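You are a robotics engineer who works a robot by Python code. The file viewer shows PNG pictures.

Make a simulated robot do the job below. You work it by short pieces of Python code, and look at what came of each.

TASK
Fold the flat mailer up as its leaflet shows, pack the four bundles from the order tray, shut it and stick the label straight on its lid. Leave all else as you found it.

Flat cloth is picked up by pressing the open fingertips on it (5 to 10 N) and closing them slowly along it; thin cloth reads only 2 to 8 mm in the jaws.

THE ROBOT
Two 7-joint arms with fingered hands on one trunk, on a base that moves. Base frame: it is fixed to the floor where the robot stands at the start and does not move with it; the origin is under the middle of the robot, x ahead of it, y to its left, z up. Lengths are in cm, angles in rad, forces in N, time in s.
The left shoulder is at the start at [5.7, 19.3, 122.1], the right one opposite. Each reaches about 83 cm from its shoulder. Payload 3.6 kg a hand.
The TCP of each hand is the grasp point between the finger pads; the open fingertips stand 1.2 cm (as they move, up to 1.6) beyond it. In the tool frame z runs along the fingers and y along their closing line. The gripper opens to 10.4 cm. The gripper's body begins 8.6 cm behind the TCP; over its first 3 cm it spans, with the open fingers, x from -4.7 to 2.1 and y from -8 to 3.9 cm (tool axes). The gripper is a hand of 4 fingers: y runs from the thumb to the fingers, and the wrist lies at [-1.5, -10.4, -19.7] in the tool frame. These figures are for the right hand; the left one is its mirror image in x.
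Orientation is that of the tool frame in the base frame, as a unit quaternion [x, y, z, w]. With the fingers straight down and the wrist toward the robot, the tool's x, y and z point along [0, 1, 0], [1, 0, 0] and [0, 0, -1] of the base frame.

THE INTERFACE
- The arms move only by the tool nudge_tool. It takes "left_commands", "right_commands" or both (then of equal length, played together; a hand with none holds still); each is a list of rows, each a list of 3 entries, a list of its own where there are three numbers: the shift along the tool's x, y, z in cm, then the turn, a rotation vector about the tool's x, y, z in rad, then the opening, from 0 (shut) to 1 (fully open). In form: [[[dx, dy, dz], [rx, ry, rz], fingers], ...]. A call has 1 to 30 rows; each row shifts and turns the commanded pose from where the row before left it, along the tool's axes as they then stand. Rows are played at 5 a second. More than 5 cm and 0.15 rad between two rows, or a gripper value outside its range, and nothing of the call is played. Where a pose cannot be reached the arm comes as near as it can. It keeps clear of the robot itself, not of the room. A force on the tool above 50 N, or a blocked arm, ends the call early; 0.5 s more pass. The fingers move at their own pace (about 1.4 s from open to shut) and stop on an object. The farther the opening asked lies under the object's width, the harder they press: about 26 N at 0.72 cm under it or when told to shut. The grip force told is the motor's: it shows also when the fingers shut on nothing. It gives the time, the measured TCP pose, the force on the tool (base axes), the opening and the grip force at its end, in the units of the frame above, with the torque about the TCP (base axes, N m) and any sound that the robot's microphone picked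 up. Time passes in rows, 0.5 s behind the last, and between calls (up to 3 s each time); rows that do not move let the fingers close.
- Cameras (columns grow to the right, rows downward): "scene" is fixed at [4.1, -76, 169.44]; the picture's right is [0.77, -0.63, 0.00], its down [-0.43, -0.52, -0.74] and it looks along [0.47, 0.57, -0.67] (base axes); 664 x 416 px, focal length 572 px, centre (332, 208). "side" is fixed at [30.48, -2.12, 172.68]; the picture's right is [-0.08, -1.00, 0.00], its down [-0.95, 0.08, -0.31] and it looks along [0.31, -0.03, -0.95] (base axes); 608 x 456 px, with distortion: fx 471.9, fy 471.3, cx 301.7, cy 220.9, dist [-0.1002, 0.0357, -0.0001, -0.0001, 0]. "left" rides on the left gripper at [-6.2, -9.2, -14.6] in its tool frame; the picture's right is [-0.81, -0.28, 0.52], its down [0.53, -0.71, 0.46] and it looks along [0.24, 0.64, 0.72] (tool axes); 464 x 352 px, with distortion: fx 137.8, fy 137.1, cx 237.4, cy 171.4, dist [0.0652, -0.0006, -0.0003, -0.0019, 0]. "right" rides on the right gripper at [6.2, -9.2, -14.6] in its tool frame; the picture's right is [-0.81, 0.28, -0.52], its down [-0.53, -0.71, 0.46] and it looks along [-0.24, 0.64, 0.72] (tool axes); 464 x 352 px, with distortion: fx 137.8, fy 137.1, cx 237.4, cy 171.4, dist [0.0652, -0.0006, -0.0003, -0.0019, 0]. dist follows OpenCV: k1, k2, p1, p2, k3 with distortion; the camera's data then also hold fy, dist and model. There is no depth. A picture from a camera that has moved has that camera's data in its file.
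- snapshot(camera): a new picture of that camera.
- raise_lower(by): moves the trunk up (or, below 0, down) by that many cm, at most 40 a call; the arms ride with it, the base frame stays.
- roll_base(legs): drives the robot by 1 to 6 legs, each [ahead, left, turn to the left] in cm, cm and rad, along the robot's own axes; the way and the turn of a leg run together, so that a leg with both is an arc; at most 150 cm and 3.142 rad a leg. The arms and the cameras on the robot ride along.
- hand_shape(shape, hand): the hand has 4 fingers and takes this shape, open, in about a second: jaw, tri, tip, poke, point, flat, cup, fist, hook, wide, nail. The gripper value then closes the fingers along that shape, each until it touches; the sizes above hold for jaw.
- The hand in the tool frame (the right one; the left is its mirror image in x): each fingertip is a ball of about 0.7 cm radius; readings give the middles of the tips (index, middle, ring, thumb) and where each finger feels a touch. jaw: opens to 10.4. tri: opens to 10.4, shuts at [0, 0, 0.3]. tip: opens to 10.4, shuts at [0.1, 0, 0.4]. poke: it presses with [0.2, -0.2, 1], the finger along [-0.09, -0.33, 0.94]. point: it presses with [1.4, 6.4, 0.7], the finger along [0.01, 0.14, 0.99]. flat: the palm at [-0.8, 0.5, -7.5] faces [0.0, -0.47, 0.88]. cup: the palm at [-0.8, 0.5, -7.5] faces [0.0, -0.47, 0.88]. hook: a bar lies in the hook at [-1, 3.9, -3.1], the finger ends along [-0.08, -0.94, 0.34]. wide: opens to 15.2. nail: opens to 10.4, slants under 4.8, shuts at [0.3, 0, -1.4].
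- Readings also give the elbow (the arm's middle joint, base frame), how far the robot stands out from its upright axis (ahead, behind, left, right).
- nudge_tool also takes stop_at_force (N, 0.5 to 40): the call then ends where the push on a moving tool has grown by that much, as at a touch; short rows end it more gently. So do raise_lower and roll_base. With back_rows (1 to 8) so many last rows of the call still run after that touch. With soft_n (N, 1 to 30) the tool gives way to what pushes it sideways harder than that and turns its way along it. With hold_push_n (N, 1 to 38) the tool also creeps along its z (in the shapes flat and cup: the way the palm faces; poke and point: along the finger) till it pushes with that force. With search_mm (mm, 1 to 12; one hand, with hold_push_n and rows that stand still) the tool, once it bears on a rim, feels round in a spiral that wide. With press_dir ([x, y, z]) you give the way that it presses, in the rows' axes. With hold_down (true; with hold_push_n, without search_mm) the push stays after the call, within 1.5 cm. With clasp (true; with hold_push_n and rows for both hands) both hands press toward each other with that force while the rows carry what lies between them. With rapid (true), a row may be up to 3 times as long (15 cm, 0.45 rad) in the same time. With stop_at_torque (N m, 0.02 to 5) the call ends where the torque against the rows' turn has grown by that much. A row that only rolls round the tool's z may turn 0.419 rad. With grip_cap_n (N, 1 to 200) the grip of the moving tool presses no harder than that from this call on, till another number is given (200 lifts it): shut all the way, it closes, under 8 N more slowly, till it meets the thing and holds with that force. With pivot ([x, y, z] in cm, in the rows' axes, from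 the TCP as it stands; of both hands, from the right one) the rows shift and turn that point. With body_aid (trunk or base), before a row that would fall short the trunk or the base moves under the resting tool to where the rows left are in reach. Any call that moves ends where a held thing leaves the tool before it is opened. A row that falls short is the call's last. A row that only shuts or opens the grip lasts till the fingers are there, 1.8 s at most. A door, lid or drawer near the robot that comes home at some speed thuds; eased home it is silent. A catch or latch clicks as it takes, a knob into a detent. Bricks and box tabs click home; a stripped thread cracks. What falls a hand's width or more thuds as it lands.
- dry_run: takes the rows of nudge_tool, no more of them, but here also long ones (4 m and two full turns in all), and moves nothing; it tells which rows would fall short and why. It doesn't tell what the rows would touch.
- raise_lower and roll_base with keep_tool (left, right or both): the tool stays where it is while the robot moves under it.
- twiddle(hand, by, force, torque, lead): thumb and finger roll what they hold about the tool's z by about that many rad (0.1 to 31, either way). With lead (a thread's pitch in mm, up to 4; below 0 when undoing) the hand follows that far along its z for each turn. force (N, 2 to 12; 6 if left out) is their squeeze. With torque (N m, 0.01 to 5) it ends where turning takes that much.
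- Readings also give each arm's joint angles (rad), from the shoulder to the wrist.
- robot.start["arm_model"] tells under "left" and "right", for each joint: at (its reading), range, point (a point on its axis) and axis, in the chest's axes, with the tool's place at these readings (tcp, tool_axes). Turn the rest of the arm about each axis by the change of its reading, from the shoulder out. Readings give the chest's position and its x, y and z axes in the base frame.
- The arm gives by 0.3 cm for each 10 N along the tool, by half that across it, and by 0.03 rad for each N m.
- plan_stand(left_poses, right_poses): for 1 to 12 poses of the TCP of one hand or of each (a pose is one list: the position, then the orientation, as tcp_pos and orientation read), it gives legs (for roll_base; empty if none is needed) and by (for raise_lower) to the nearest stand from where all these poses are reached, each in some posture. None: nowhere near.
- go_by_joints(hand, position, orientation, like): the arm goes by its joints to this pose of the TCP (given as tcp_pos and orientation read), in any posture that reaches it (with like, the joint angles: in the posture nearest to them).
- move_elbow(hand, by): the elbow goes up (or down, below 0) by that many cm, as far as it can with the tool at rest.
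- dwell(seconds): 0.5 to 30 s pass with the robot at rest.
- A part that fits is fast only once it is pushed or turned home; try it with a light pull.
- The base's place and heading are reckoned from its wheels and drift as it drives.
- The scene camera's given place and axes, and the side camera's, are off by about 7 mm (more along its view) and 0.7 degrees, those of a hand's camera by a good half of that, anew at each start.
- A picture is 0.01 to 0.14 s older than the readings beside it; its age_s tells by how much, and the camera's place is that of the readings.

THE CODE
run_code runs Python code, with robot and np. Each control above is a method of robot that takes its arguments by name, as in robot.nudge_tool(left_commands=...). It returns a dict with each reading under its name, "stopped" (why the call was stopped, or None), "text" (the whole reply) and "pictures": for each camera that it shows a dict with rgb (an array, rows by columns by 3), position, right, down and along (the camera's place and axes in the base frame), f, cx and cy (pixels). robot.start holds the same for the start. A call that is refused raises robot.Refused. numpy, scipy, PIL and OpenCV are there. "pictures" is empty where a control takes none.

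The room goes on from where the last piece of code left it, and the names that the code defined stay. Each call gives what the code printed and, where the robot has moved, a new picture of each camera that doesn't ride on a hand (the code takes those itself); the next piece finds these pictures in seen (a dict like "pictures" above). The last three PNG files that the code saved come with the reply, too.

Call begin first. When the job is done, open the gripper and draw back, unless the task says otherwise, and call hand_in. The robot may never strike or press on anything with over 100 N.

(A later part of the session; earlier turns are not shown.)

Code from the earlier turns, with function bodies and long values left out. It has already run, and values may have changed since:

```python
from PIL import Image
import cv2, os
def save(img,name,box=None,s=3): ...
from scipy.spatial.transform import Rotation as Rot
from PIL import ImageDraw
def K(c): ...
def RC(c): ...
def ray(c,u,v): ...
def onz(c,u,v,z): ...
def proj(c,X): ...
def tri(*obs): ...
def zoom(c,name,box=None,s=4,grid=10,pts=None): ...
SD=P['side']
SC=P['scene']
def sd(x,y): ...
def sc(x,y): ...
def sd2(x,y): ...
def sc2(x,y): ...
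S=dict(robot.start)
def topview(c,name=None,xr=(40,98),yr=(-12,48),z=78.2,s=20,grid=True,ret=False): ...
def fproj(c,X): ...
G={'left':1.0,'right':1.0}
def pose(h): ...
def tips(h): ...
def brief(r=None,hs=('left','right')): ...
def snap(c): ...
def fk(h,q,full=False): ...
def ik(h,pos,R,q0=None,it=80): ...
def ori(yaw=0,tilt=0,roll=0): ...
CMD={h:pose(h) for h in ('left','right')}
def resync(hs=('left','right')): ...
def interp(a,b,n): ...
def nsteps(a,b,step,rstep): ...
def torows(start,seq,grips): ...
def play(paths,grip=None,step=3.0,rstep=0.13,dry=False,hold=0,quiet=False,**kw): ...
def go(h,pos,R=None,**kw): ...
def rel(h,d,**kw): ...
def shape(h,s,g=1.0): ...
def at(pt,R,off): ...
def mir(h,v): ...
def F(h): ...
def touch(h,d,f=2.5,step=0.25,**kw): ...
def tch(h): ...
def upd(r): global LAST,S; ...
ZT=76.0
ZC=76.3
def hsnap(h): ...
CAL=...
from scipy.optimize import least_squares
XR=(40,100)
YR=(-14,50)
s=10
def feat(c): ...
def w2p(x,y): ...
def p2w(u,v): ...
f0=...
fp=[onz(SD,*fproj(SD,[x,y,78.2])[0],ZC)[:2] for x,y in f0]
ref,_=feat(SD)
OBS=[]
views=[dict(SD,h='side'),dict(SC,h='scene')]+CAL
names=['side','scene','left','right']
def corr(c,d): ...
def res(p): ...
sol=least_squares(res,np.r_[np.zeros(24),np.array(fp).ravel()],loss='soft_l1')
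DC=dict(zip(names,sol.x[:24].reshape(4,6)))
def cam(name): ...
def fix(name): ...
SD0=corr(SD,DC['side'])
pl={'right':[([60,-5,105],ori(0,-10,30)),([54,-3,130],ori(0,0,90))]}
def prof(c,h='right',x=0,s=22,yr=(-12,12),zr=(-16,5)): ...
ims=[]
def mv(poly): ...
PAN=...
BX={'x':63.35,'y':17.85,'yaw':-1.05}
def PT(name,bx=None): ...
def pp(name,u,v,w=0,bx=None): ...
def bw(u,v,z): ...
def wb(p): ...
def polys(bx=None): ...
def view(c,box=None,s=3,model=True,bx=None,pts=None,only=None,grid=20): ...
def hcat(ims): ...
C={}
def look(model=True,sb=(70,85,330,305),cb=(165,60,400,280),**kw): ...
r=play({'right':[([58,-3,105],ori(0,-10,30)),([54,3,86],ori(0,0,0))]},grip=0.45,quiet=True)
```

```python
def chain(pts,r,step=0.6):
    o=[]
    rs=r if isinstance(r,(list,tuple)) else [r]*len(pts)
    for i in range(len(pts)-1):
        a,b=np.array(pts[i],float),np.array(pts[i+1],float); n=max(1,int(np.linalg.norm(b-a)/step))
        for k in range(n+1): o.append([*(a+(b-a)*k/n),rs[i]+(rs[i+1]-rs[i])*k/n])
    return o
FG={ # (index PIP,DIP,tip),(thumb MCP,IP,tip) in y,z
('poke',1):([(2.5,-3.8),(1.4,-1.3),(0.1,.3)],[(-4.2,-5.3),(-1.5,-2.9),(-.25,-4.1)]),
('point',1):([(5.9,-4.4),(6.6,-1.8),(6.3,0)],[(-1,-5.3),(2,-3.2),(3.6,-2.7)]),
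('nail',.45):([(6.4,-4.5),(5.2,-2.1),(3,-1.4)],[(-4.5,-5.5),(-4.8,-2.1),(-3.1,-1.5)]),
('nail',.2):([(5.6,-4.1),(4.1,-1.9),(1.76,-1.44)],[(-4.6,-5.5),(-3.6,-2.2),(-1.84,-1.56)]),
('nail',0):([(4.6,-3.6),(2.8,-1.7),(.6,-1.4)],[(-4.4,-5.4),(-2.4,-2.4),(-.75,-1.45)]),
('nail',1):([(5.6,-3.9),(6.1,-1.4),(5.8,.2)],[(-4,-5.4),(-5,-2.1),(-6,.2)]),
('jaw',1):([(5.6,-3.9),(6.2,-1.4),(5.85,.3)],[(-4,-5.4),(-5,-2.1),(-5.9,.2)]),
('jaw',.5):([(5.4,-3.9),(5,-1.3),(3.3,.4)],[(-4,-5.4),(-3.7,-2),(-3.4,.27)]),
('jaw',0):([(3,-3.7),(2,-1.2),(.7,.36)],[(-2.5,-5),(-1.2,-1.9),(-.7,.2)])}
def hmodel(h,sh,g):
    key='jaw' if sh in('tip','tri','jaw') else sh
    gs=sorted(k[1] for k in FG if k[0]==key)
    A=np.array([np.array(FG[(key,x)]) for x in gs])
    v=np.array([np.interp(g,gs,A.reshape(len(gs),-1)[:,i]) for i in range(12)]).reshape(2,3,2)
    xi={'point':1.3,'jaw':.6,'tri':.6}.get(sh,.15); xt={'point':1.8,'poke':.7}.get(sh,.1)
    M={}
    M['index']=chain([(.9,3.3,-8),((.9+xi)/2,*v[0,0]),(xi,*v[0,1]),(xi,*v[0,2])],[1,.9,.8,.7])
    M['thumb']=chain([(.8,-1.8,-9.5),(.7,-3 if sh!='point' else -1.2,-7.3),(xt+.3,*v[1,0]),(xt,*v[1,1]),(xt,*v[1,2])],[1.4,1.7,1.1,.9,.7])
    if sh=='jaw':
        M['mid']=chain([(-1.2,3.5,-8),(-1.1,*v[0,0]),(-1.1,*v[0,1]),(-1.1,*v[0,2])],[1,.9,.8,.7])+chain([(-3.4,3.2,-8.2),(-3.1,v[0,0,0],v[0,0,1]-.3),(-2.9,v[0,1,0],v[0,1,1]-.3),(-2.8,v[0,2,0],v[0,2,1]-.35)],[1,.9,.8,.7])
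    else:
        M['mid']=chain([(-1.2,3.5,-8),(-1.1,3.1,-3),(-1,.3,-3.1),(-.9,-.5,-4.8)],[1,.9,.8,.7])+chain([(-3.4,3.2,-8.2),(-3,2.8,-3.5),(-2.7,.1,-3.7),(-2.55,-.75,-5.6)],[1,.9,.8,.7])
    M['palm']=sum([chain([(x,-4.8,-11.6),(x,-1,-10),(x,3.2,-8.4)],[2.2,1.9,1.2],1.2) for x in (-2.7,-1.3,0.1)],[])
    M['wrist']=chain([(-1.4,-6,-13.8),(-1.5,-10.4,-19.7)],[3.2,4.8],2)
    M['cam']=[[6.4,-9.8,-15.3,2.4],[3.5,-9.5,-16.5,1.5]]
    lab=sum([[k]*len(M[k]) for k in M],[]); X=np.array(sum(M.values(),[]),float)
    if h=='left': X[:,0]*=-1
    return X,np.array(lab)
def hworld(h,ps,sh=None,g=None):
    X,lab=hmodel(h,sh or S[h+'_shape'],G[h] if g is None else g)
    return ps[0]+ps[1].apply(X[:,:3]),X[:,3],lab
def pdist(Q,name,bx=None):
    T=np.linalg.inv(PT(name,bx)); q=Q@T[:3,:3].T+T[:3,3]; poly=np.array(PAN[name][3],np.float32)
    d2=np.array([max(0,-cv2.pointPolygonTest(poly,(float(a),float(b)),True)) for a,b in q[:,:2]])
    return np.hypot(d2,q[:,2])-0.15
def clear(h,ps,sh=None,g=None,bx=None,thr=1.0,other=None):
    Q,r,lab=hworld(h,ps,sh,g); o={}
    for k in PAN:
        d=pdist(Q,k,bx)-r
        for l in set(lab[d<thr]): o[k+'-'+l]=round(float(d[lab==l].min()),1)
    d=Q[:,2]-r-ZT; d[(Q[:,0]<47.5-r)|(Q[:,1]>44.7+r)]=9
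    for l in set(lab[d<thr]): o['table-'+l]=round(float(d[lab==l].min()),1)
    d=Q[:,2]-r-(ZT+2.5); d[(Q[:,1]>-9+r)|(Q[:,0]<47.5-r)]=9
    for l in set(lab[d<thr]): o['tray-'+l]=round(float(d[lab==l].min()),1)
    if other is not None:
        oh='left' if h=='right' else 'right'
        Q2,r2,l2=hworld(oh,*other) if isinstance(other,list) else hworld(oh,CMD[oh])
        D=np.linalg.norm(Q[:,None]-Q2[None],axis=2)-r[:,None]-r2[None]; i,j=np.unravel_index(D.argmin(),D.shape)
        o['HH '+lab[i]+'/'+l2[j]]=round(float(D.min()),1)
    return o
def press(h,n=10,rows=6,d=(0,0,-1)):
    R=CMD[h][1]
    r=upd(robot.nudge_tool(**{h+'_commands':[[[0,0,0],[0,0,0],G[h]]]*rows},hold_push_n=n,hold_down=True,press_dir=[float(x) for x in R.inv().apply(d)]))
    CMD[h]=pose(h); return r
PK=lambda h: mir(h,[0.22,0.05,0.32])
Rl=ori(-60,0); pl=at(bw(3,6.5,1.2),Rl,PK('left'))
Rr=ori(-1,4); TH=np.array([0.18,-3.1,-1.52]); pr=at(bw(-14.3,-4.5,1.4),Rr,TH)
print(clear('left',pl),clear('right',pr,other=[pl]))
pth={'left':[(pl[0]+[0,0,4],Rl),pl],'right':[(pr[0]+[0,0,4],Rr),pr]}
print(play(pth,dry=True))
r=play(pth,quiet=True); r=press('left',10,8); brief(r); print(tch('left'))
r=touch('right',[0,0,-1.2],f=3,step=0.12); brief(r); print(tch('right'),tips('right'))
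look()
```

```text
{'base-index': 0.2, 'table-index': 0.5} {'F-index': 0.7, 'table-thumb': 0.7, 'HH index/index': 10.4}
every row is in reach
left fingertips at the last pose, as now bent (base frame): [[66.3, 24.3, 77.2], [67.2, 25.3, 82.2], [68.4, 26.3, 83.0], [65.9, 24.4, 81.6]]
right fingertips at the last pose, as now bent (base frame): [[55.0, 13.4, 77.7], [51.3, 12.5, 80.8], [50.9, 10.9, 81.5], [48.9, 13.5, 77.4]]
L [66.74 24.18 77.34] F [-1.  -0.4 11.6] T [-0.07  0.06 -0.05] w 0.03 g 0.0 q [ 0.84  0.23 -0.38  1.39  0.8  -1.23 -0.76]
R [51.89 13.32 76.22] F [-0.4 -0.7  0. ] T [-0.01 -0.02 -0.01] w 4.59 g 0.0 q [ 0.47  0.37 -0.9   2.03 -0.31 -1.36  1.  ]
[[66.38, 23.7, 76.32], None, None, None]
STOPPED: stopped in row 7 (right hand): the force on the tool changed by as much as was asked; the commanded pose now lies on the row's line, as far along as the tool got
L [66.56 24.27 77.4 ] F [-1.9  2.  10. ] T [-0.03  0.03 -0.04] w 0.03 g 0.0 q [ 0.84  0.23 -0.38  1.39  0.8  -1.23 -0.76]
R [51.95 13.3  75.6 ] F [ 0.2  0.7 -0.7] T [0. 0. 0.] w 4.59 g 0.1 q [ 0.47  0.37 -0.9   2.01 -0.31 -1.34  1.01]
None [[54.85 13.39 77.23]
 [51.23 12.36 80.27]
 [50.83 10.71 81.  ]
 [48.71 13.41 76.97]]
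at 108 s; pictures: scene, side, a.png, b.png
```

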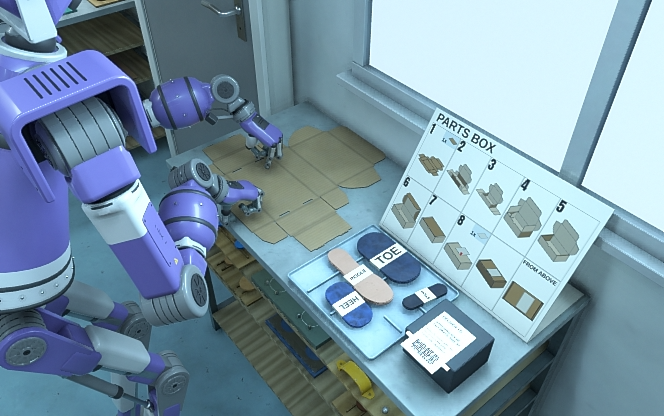

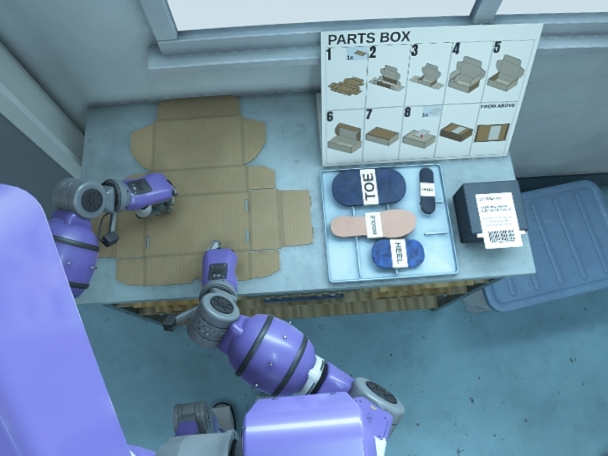

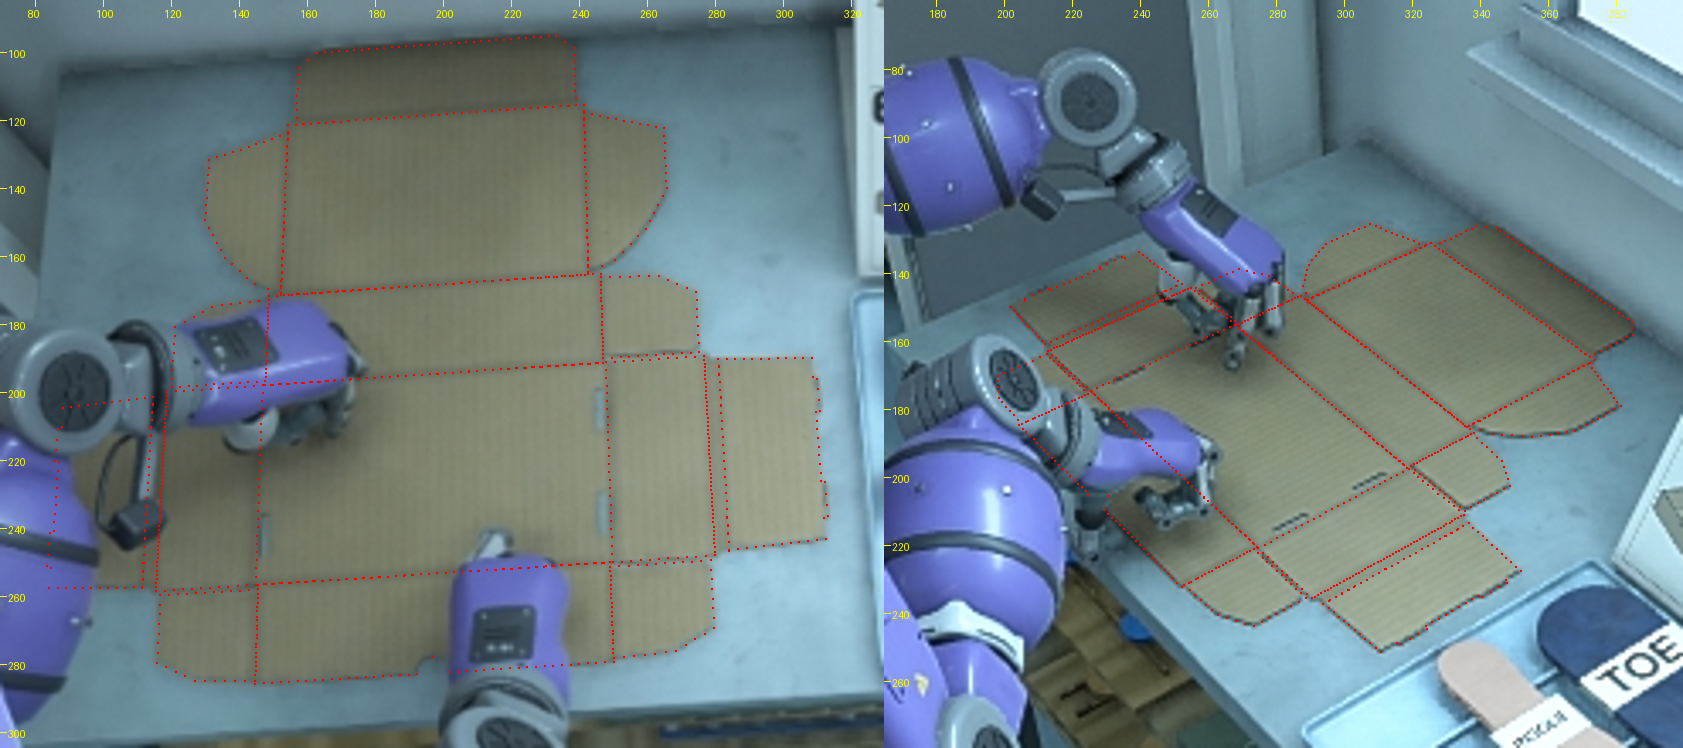

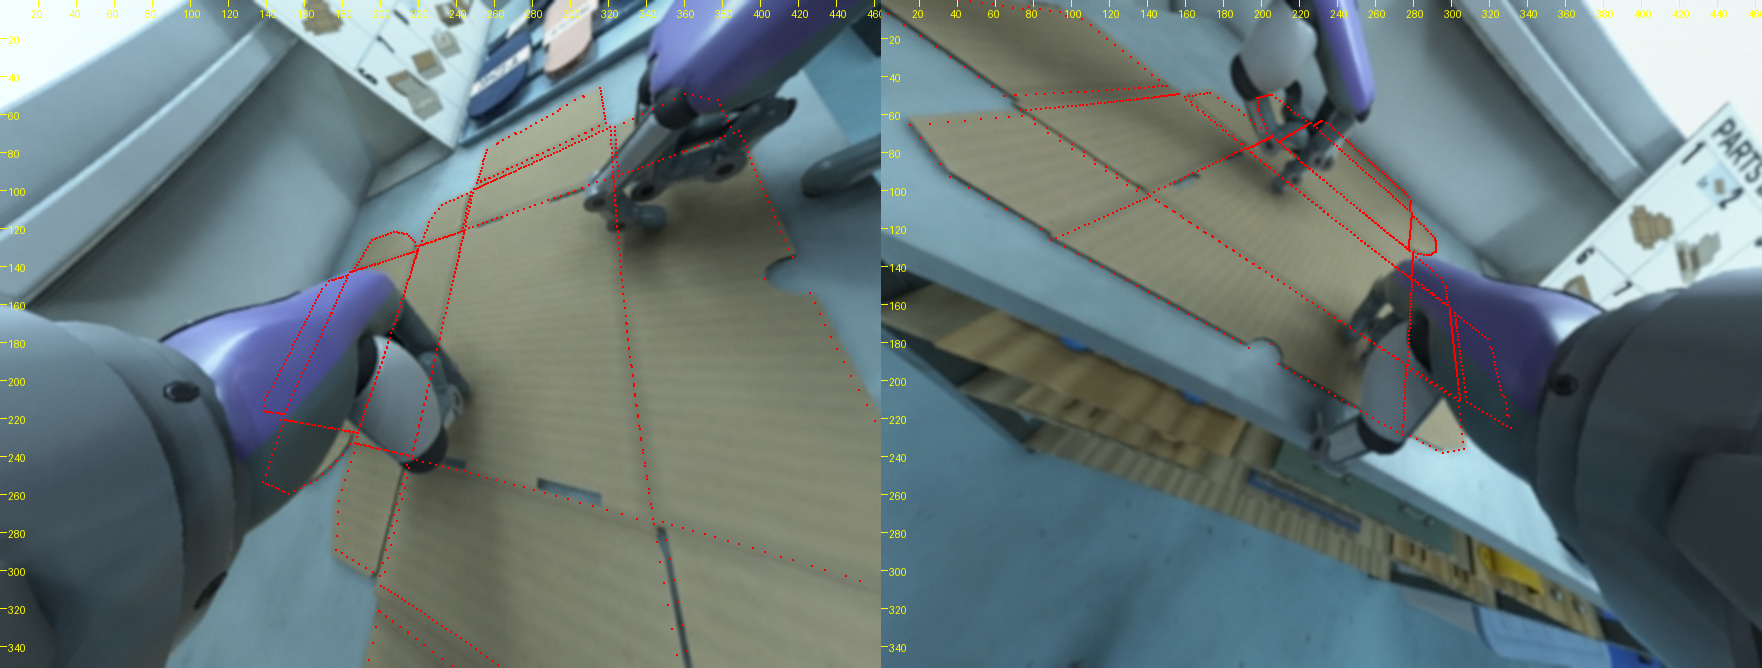

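```python
def st(h,tag=''): print(tag,h[0].upper(),'tcp',pose(h)[0],'F',F(h),'idx',tips(h)[0],'th',tips(h)[3],tch(h))
for i in range(4):
    r=rel('right',[0,0,-0.1],hold=2,quiet=True); st('right')
    if F('right')[2]>2: break
for i in range(8):
    r=rel('right',[0.3,0,0],step=.15,hold=2,quiet=True); st('right',i)
    if abs(F('right')[0])>8: break
st('left'); look()
```

```text
R tcp [52.05 13.31 75.55] F [-0.4  0.3  3.7] idx [54.95 13.4  77.18] th [48.81 13.42 76.92] [None, None, None, [49.27, 13.23, 75.99]]
0 R tcp [52.34 13.43 75.52] F [-1.8  0.1  4.6] idx [55.24 13.53 77.15] th [49.16 13.55 76.67] [None, None, None, [49.63, 13.26, 75.93]]
1 R tcp [52.64 13.38 75.42] F [-1.6  0.1  5.1] idx [55.54 13.48 77.05] th [49.46 13.5  76.57] [None, None, None, [50.06, 13.2, 75.9]]
2 R tcp [52.97 13.23 75.49] F [-1.7  0.1  4.2] idx [55.87 13.33 77.12] th [49.82 13.36 76.85] [None, None, None, [50.31, 13.09, 76.01]]
3 R tcp [53.07 13.38 75.6 ] F [-5.3 -0.5  6.4] idx [55.97 13.48 77.22] th [49.73 13.52 76.82] [None, None, None, [50.34, 13.26, 76.09]]
4 R tcp [53.19 13.35 75.58] F [-12.1  -1.9   9.7] idx [56.1  13.46 77.19] th [49.85 13.49 76.8 ] [None, None, None, [50.49, 13.24, 76.14]]
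 L tcp [66.61 24.39 77.52] F [1.  0.  8.4] idx [66.5  23.99 77.25] th [65.94 24.33 81.65] [[66.52, 23.62, 76.3], None, None, None]
at 114 s; pictures: scene, side, a.png, b.png
```

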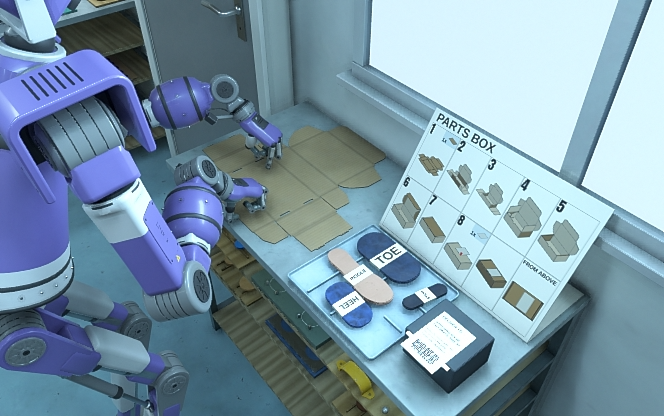

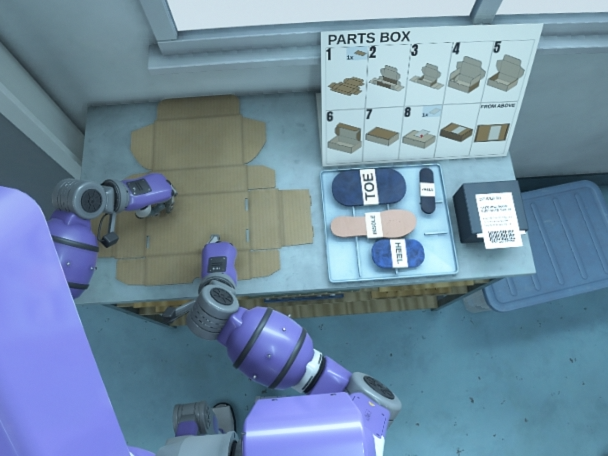

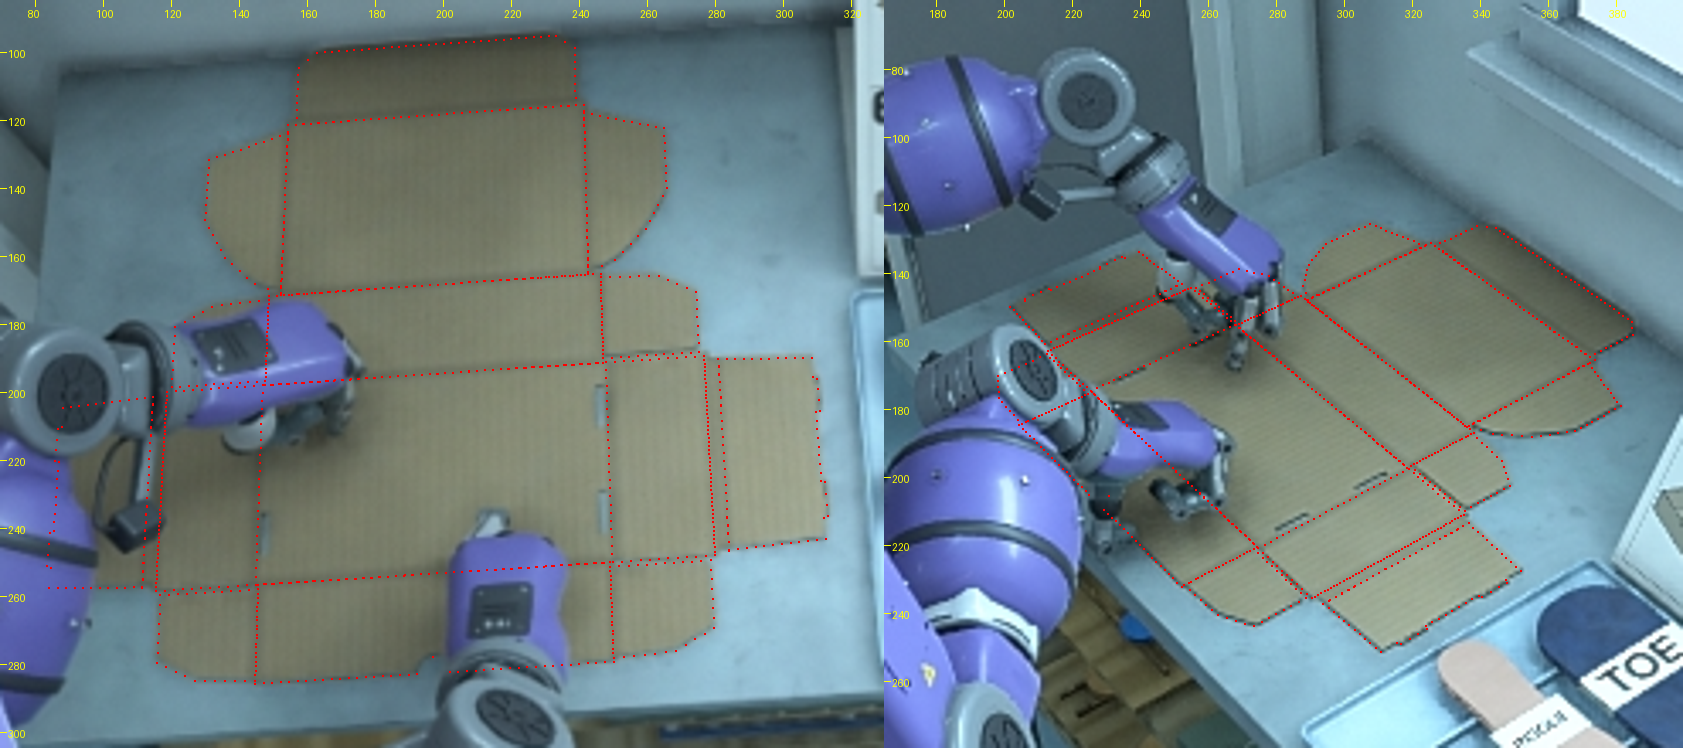

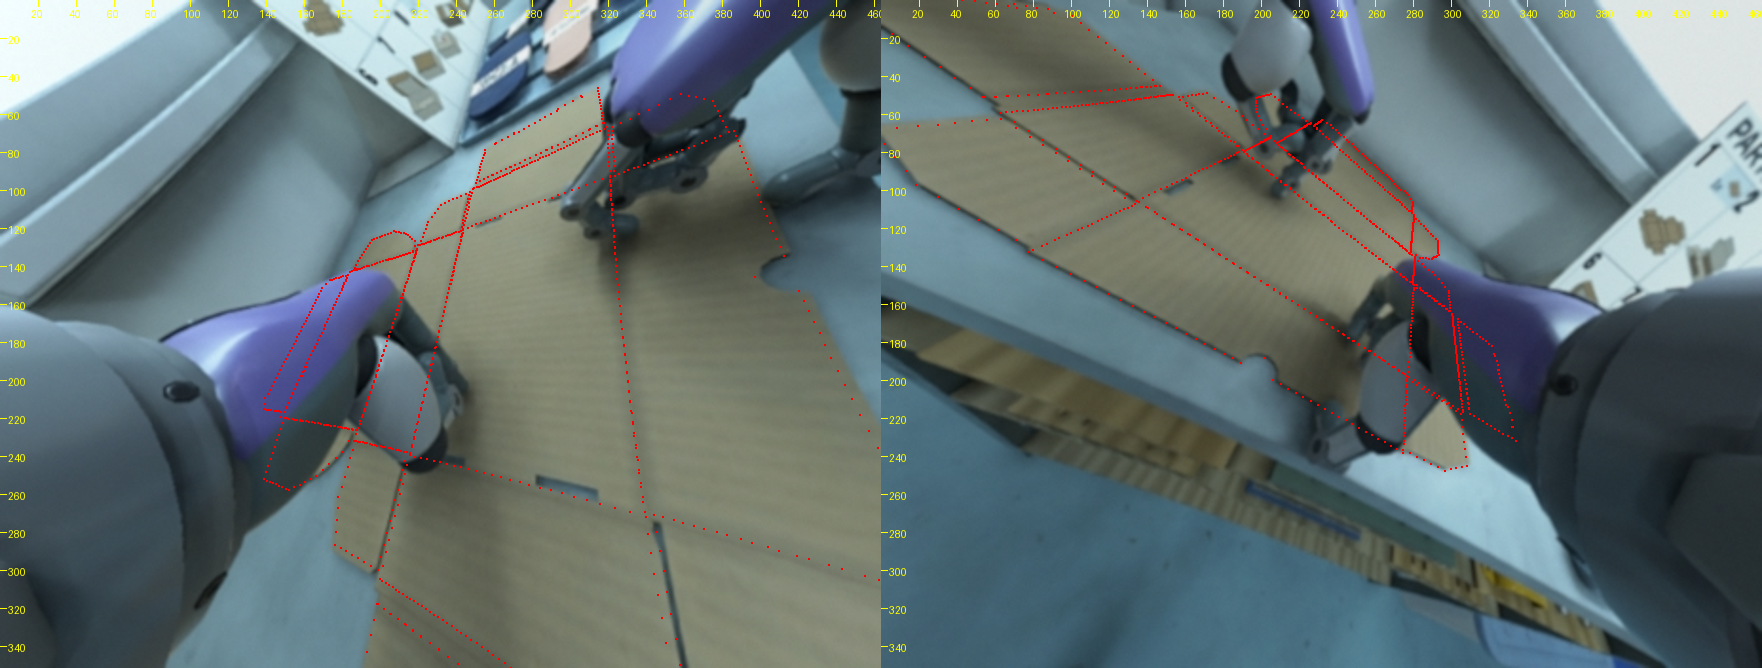

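```python
for i in range(7):
    r=rel('right',[0.02*i,0,0.2],step=.1,hold=2,quiet=True); st('right',i)
st('left'); look()
```

```text
0 R tcp [53.1  13.33 75.55] F [-13.6  -2.4   4.4] idx [56.01 13.44 77.16] th [49.76 13.46 76.77] [None, None, None, [50.43, 13.29, 76.09]]
1 R tcp [53.1  13.45 75.74] F [-13.8  -1.3   0.3] idx [56.01 13.56 77.35] th [49.96 13.58 76.97] [None, None, None, [50.39, 13.32, 76.13]]
2 R tcp [53.01 13.3  75.76] F [-13.2   1.8  -0.5] idx [55.92 13.4  77.37] th [49.87 13.44 76.99] [None, None, None, [50.34, 13.17, 76.3]]
3 R tcp [52.98 13.38 76.01] F [-15.3   0.9  -0.5] idx [55.89 13.48 77.62] th [49.72 13.47 77.28] [None, None, None, [50.27, 13.2, 76.52]]
4 R tcp [53.08 13.41 76.16] F [-14.7  -0.8  -0.9] idx [55.99 13.51 77.77] th [49.98 13.55 77.37] [None, None, None, [50.42, 13.25, 76.63]]
5 R tcp [53.01 13.35 76.25] F [-15.4   1.2  -0.7] idx [55.92 13.45 77.86] th [49.91 13.48 77.46] [None, None, None, [50.24, 13.22, 76.63]]
6 R tcp [53.28 13.43 76.51] F [-16.    0.5  -1.2] idx [56.19 13.53 78.12] th [49.97 13.6  77.73] [None, None, None, [50.59, 13.3, 76.96]]
 L tcp [66.64 24.21 76.98] F [ 2.2 -1.2 10.1] idx [65.88 24.73 76.96] th [65.98 24.15 81.11] [[65.7, 24.39, 76.21], None, None, None]
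at 123 s; pictures: scene, side, a.png, b.png
```

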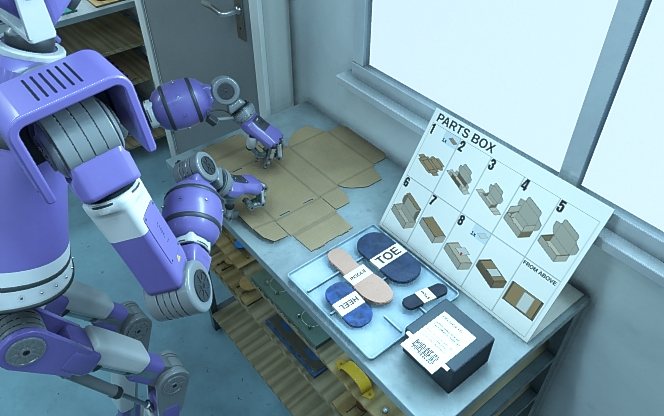

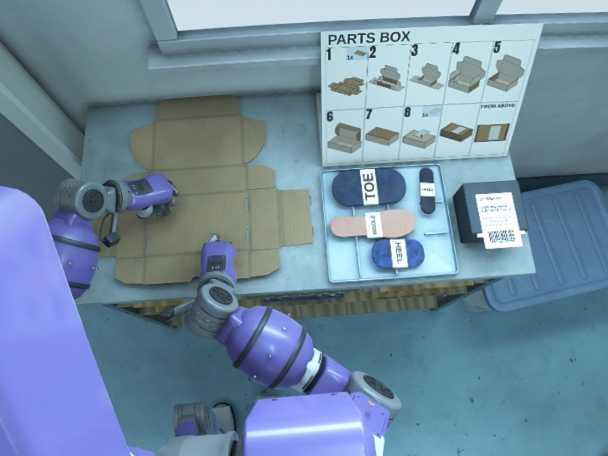

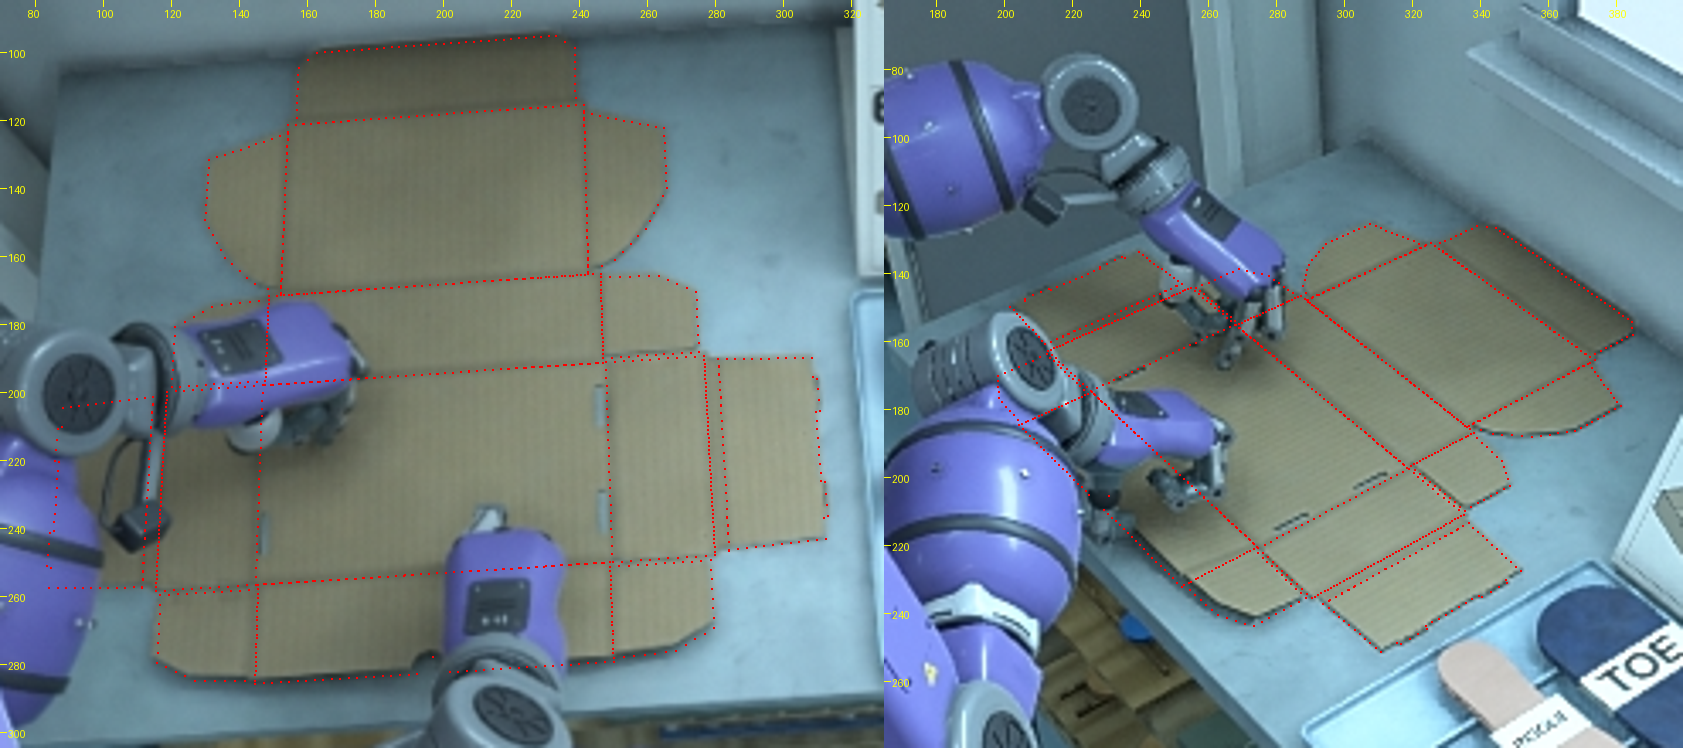

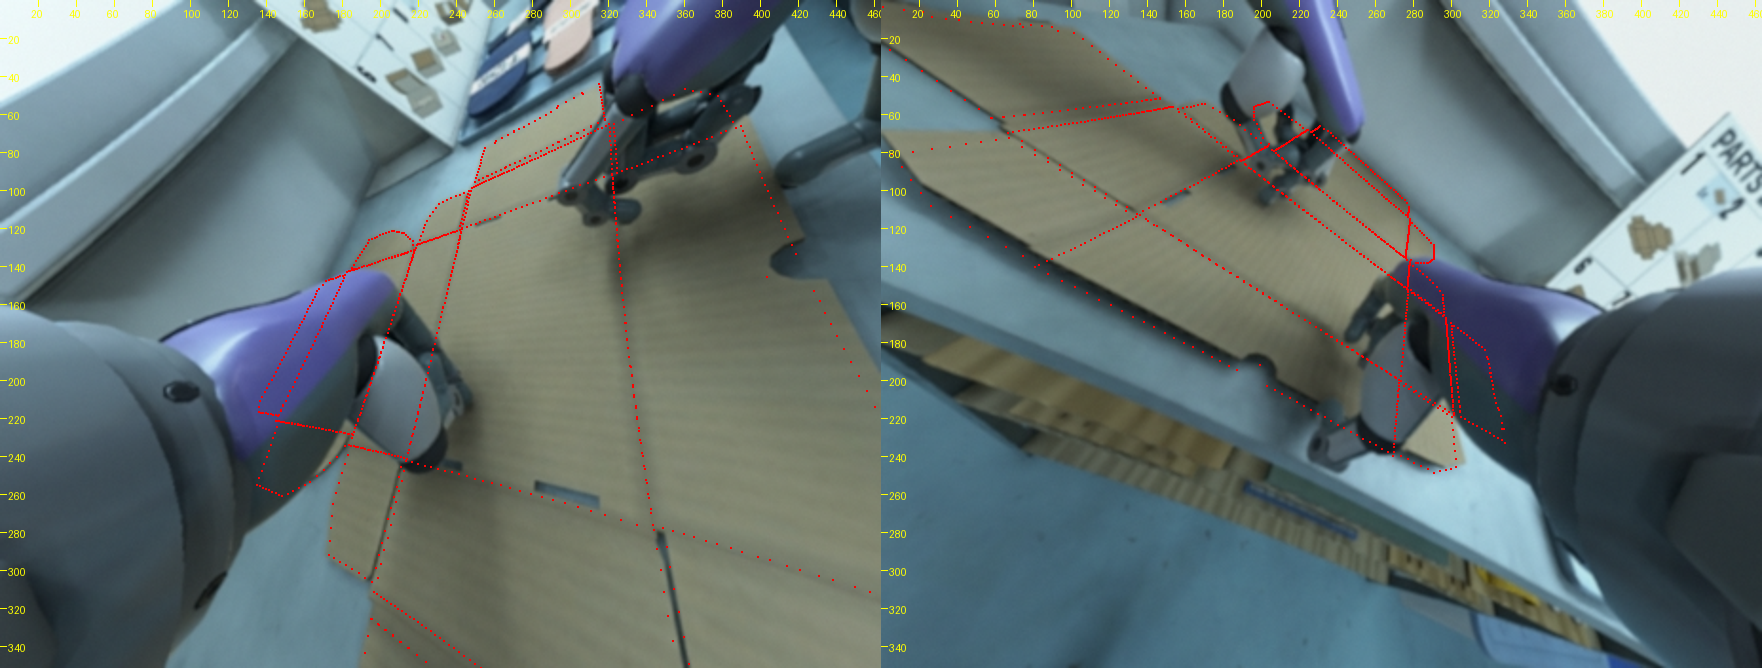

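```python
for i in range(8):
    dx=0.02*(9+F('right')[0]) if -F('right')[0]<9 else 0
    r=rel('right',[dx+0.03*i,0,0.3],step=.15,hold=1,quiet=True); st('right',i)
st('left'); look()
```

```text
0 R tcp [53.2  13.26 76.98] F [-16.7   0.2  -0.6] idx [56.11 13.36 78.59] th [49.89 13.43 78.2 ] [None, None, None, [50.44, 13.06, 77.3]]
1 R tcp [53.26 13.4  77.25] F [-15.5   1.2  -1.1] idx [56.17 13.5  78.86] th [49.95 13.57 78.47] [None, None, None, [50.49, 13.25, 77.65]]
2 R tcp [53.26 13.26 77.56] F [-15.7   0.5  -0.1] idx [56.17 13.36 79.17] th [50.09 13.45 78.74] [None, None, None, [50.55, 13.08, 77.87]]
3 R tcp [53.47 13.41 77.91] F [-15.9   0.2   0.6] idx [56.38 13.52 79.52] th [50.29 13.6  79.09] [None, None, None, [50.65, 13.11, 78.21]]
4 R tcp [53.63 13.41 78.25] F [-14.5   0.4   1.6] idx [56.54 13.51 79.86] th [50.41 13.53 79.49] [None, None, None, [50.91, 13.21, 78.59]]
5 R tcp [53.74 13.47 78.5 ] F [-16.8   0.4   2. ] idx [56.65 13.58 80.1 ] th [50.52 13.58 79.75] [None, None, None, [51.0, 13.39, 78.85]]
6 R tcp [53.99 13.35 78.91] F [-18.8  -0.2   4.9] idx [56.9  13.46 80.51] th [50.77 13.45 80.16] [None, None, None, [51.3, 13.19, 79.24]]
7 R tcp [54.16 13.3  79.17] F [-19.   -1.6   6.5] idx [57.08 13.41 80.77] th [50.95 13.41 80.42] [None, None, None, [51.4, 13.08, 79.5]]
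 L tcp [66.64 24.17 77.04] F [ 3.  -4.   9.2] idx [65.81 24.83 77.24] th [65.97 24.11 81.17] [[65.74, 24.5, 76.3], None, None, None]
at 133 s; pictures: scene, side, a.png, b.png
```

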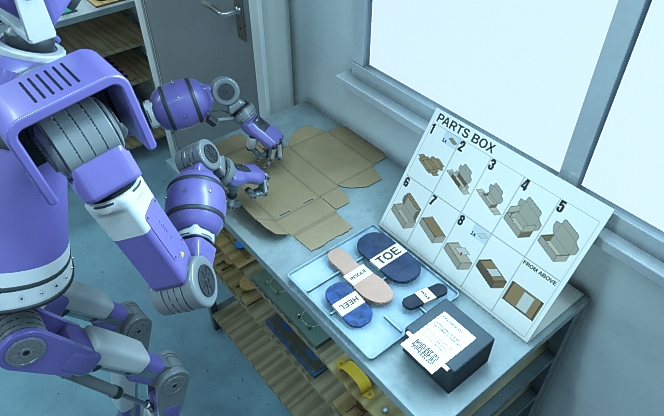

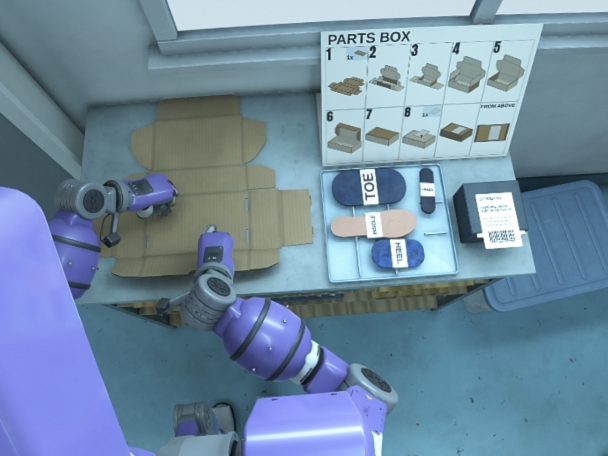

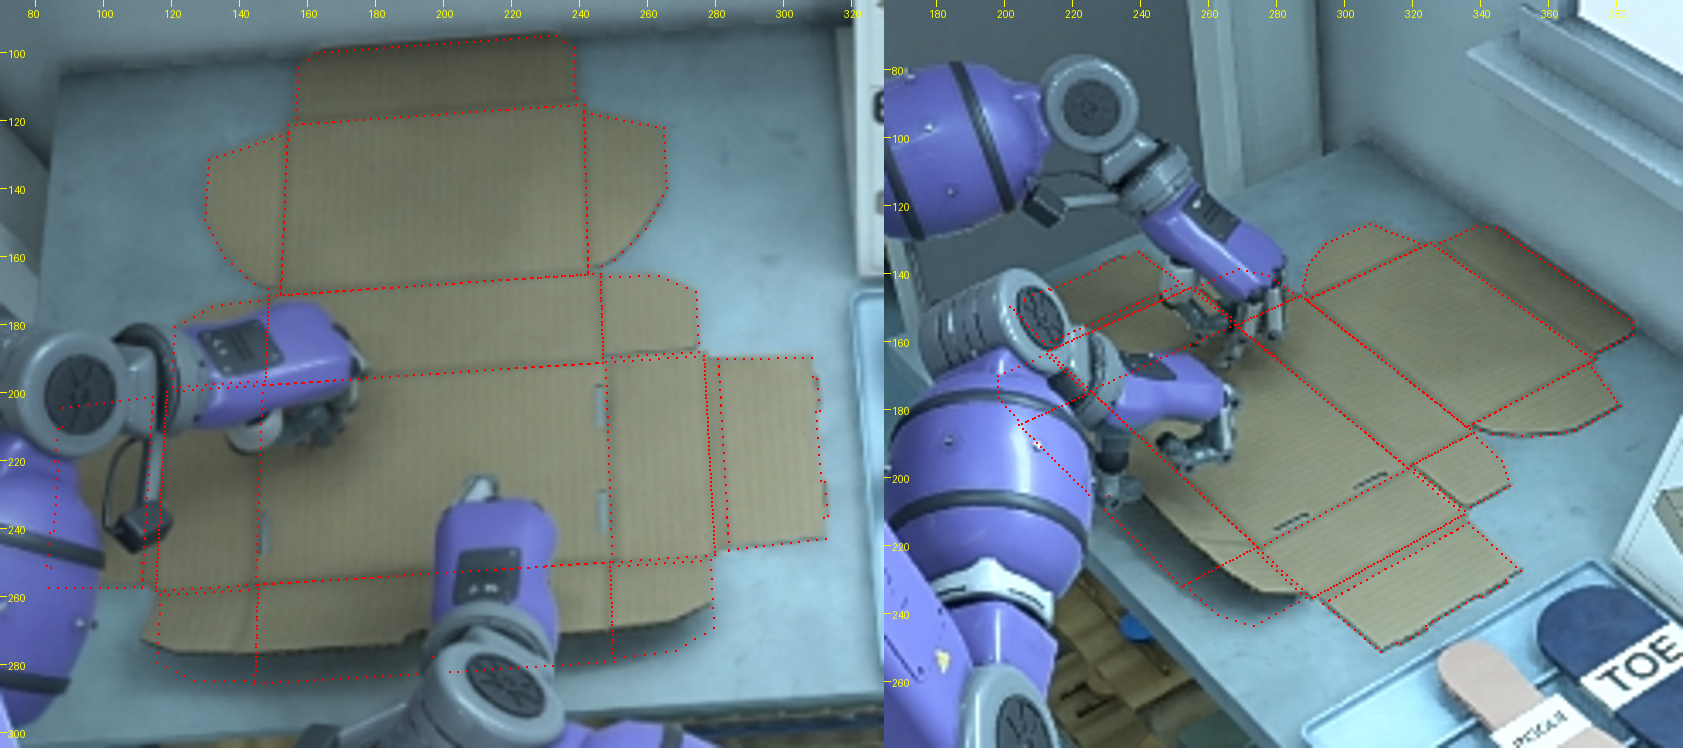

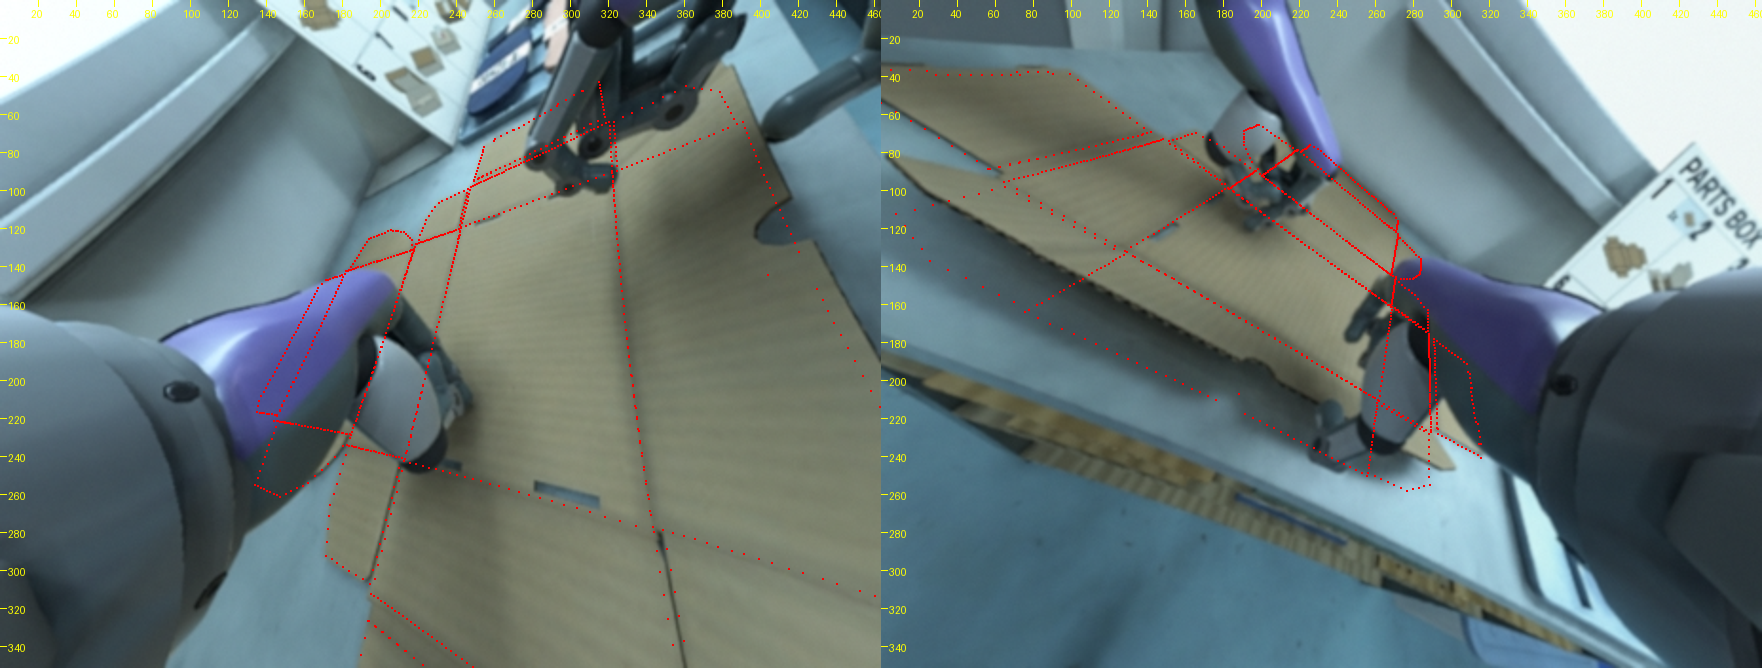

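```python
r=rel('right',[-1.8,0,0],step=.3,hold=1,quiet=True); st('right')
BX['x']=63.5; BX['F']=18
look()
```

```text
R tcp [53.09 13.23 79.09] F [ 0.8 -0.1  0.3] idx [55.99 13.33 80.72] th [49.9  13.44 80.37] None
at 134 s; pictures: scene, side, a.png, b.png
```

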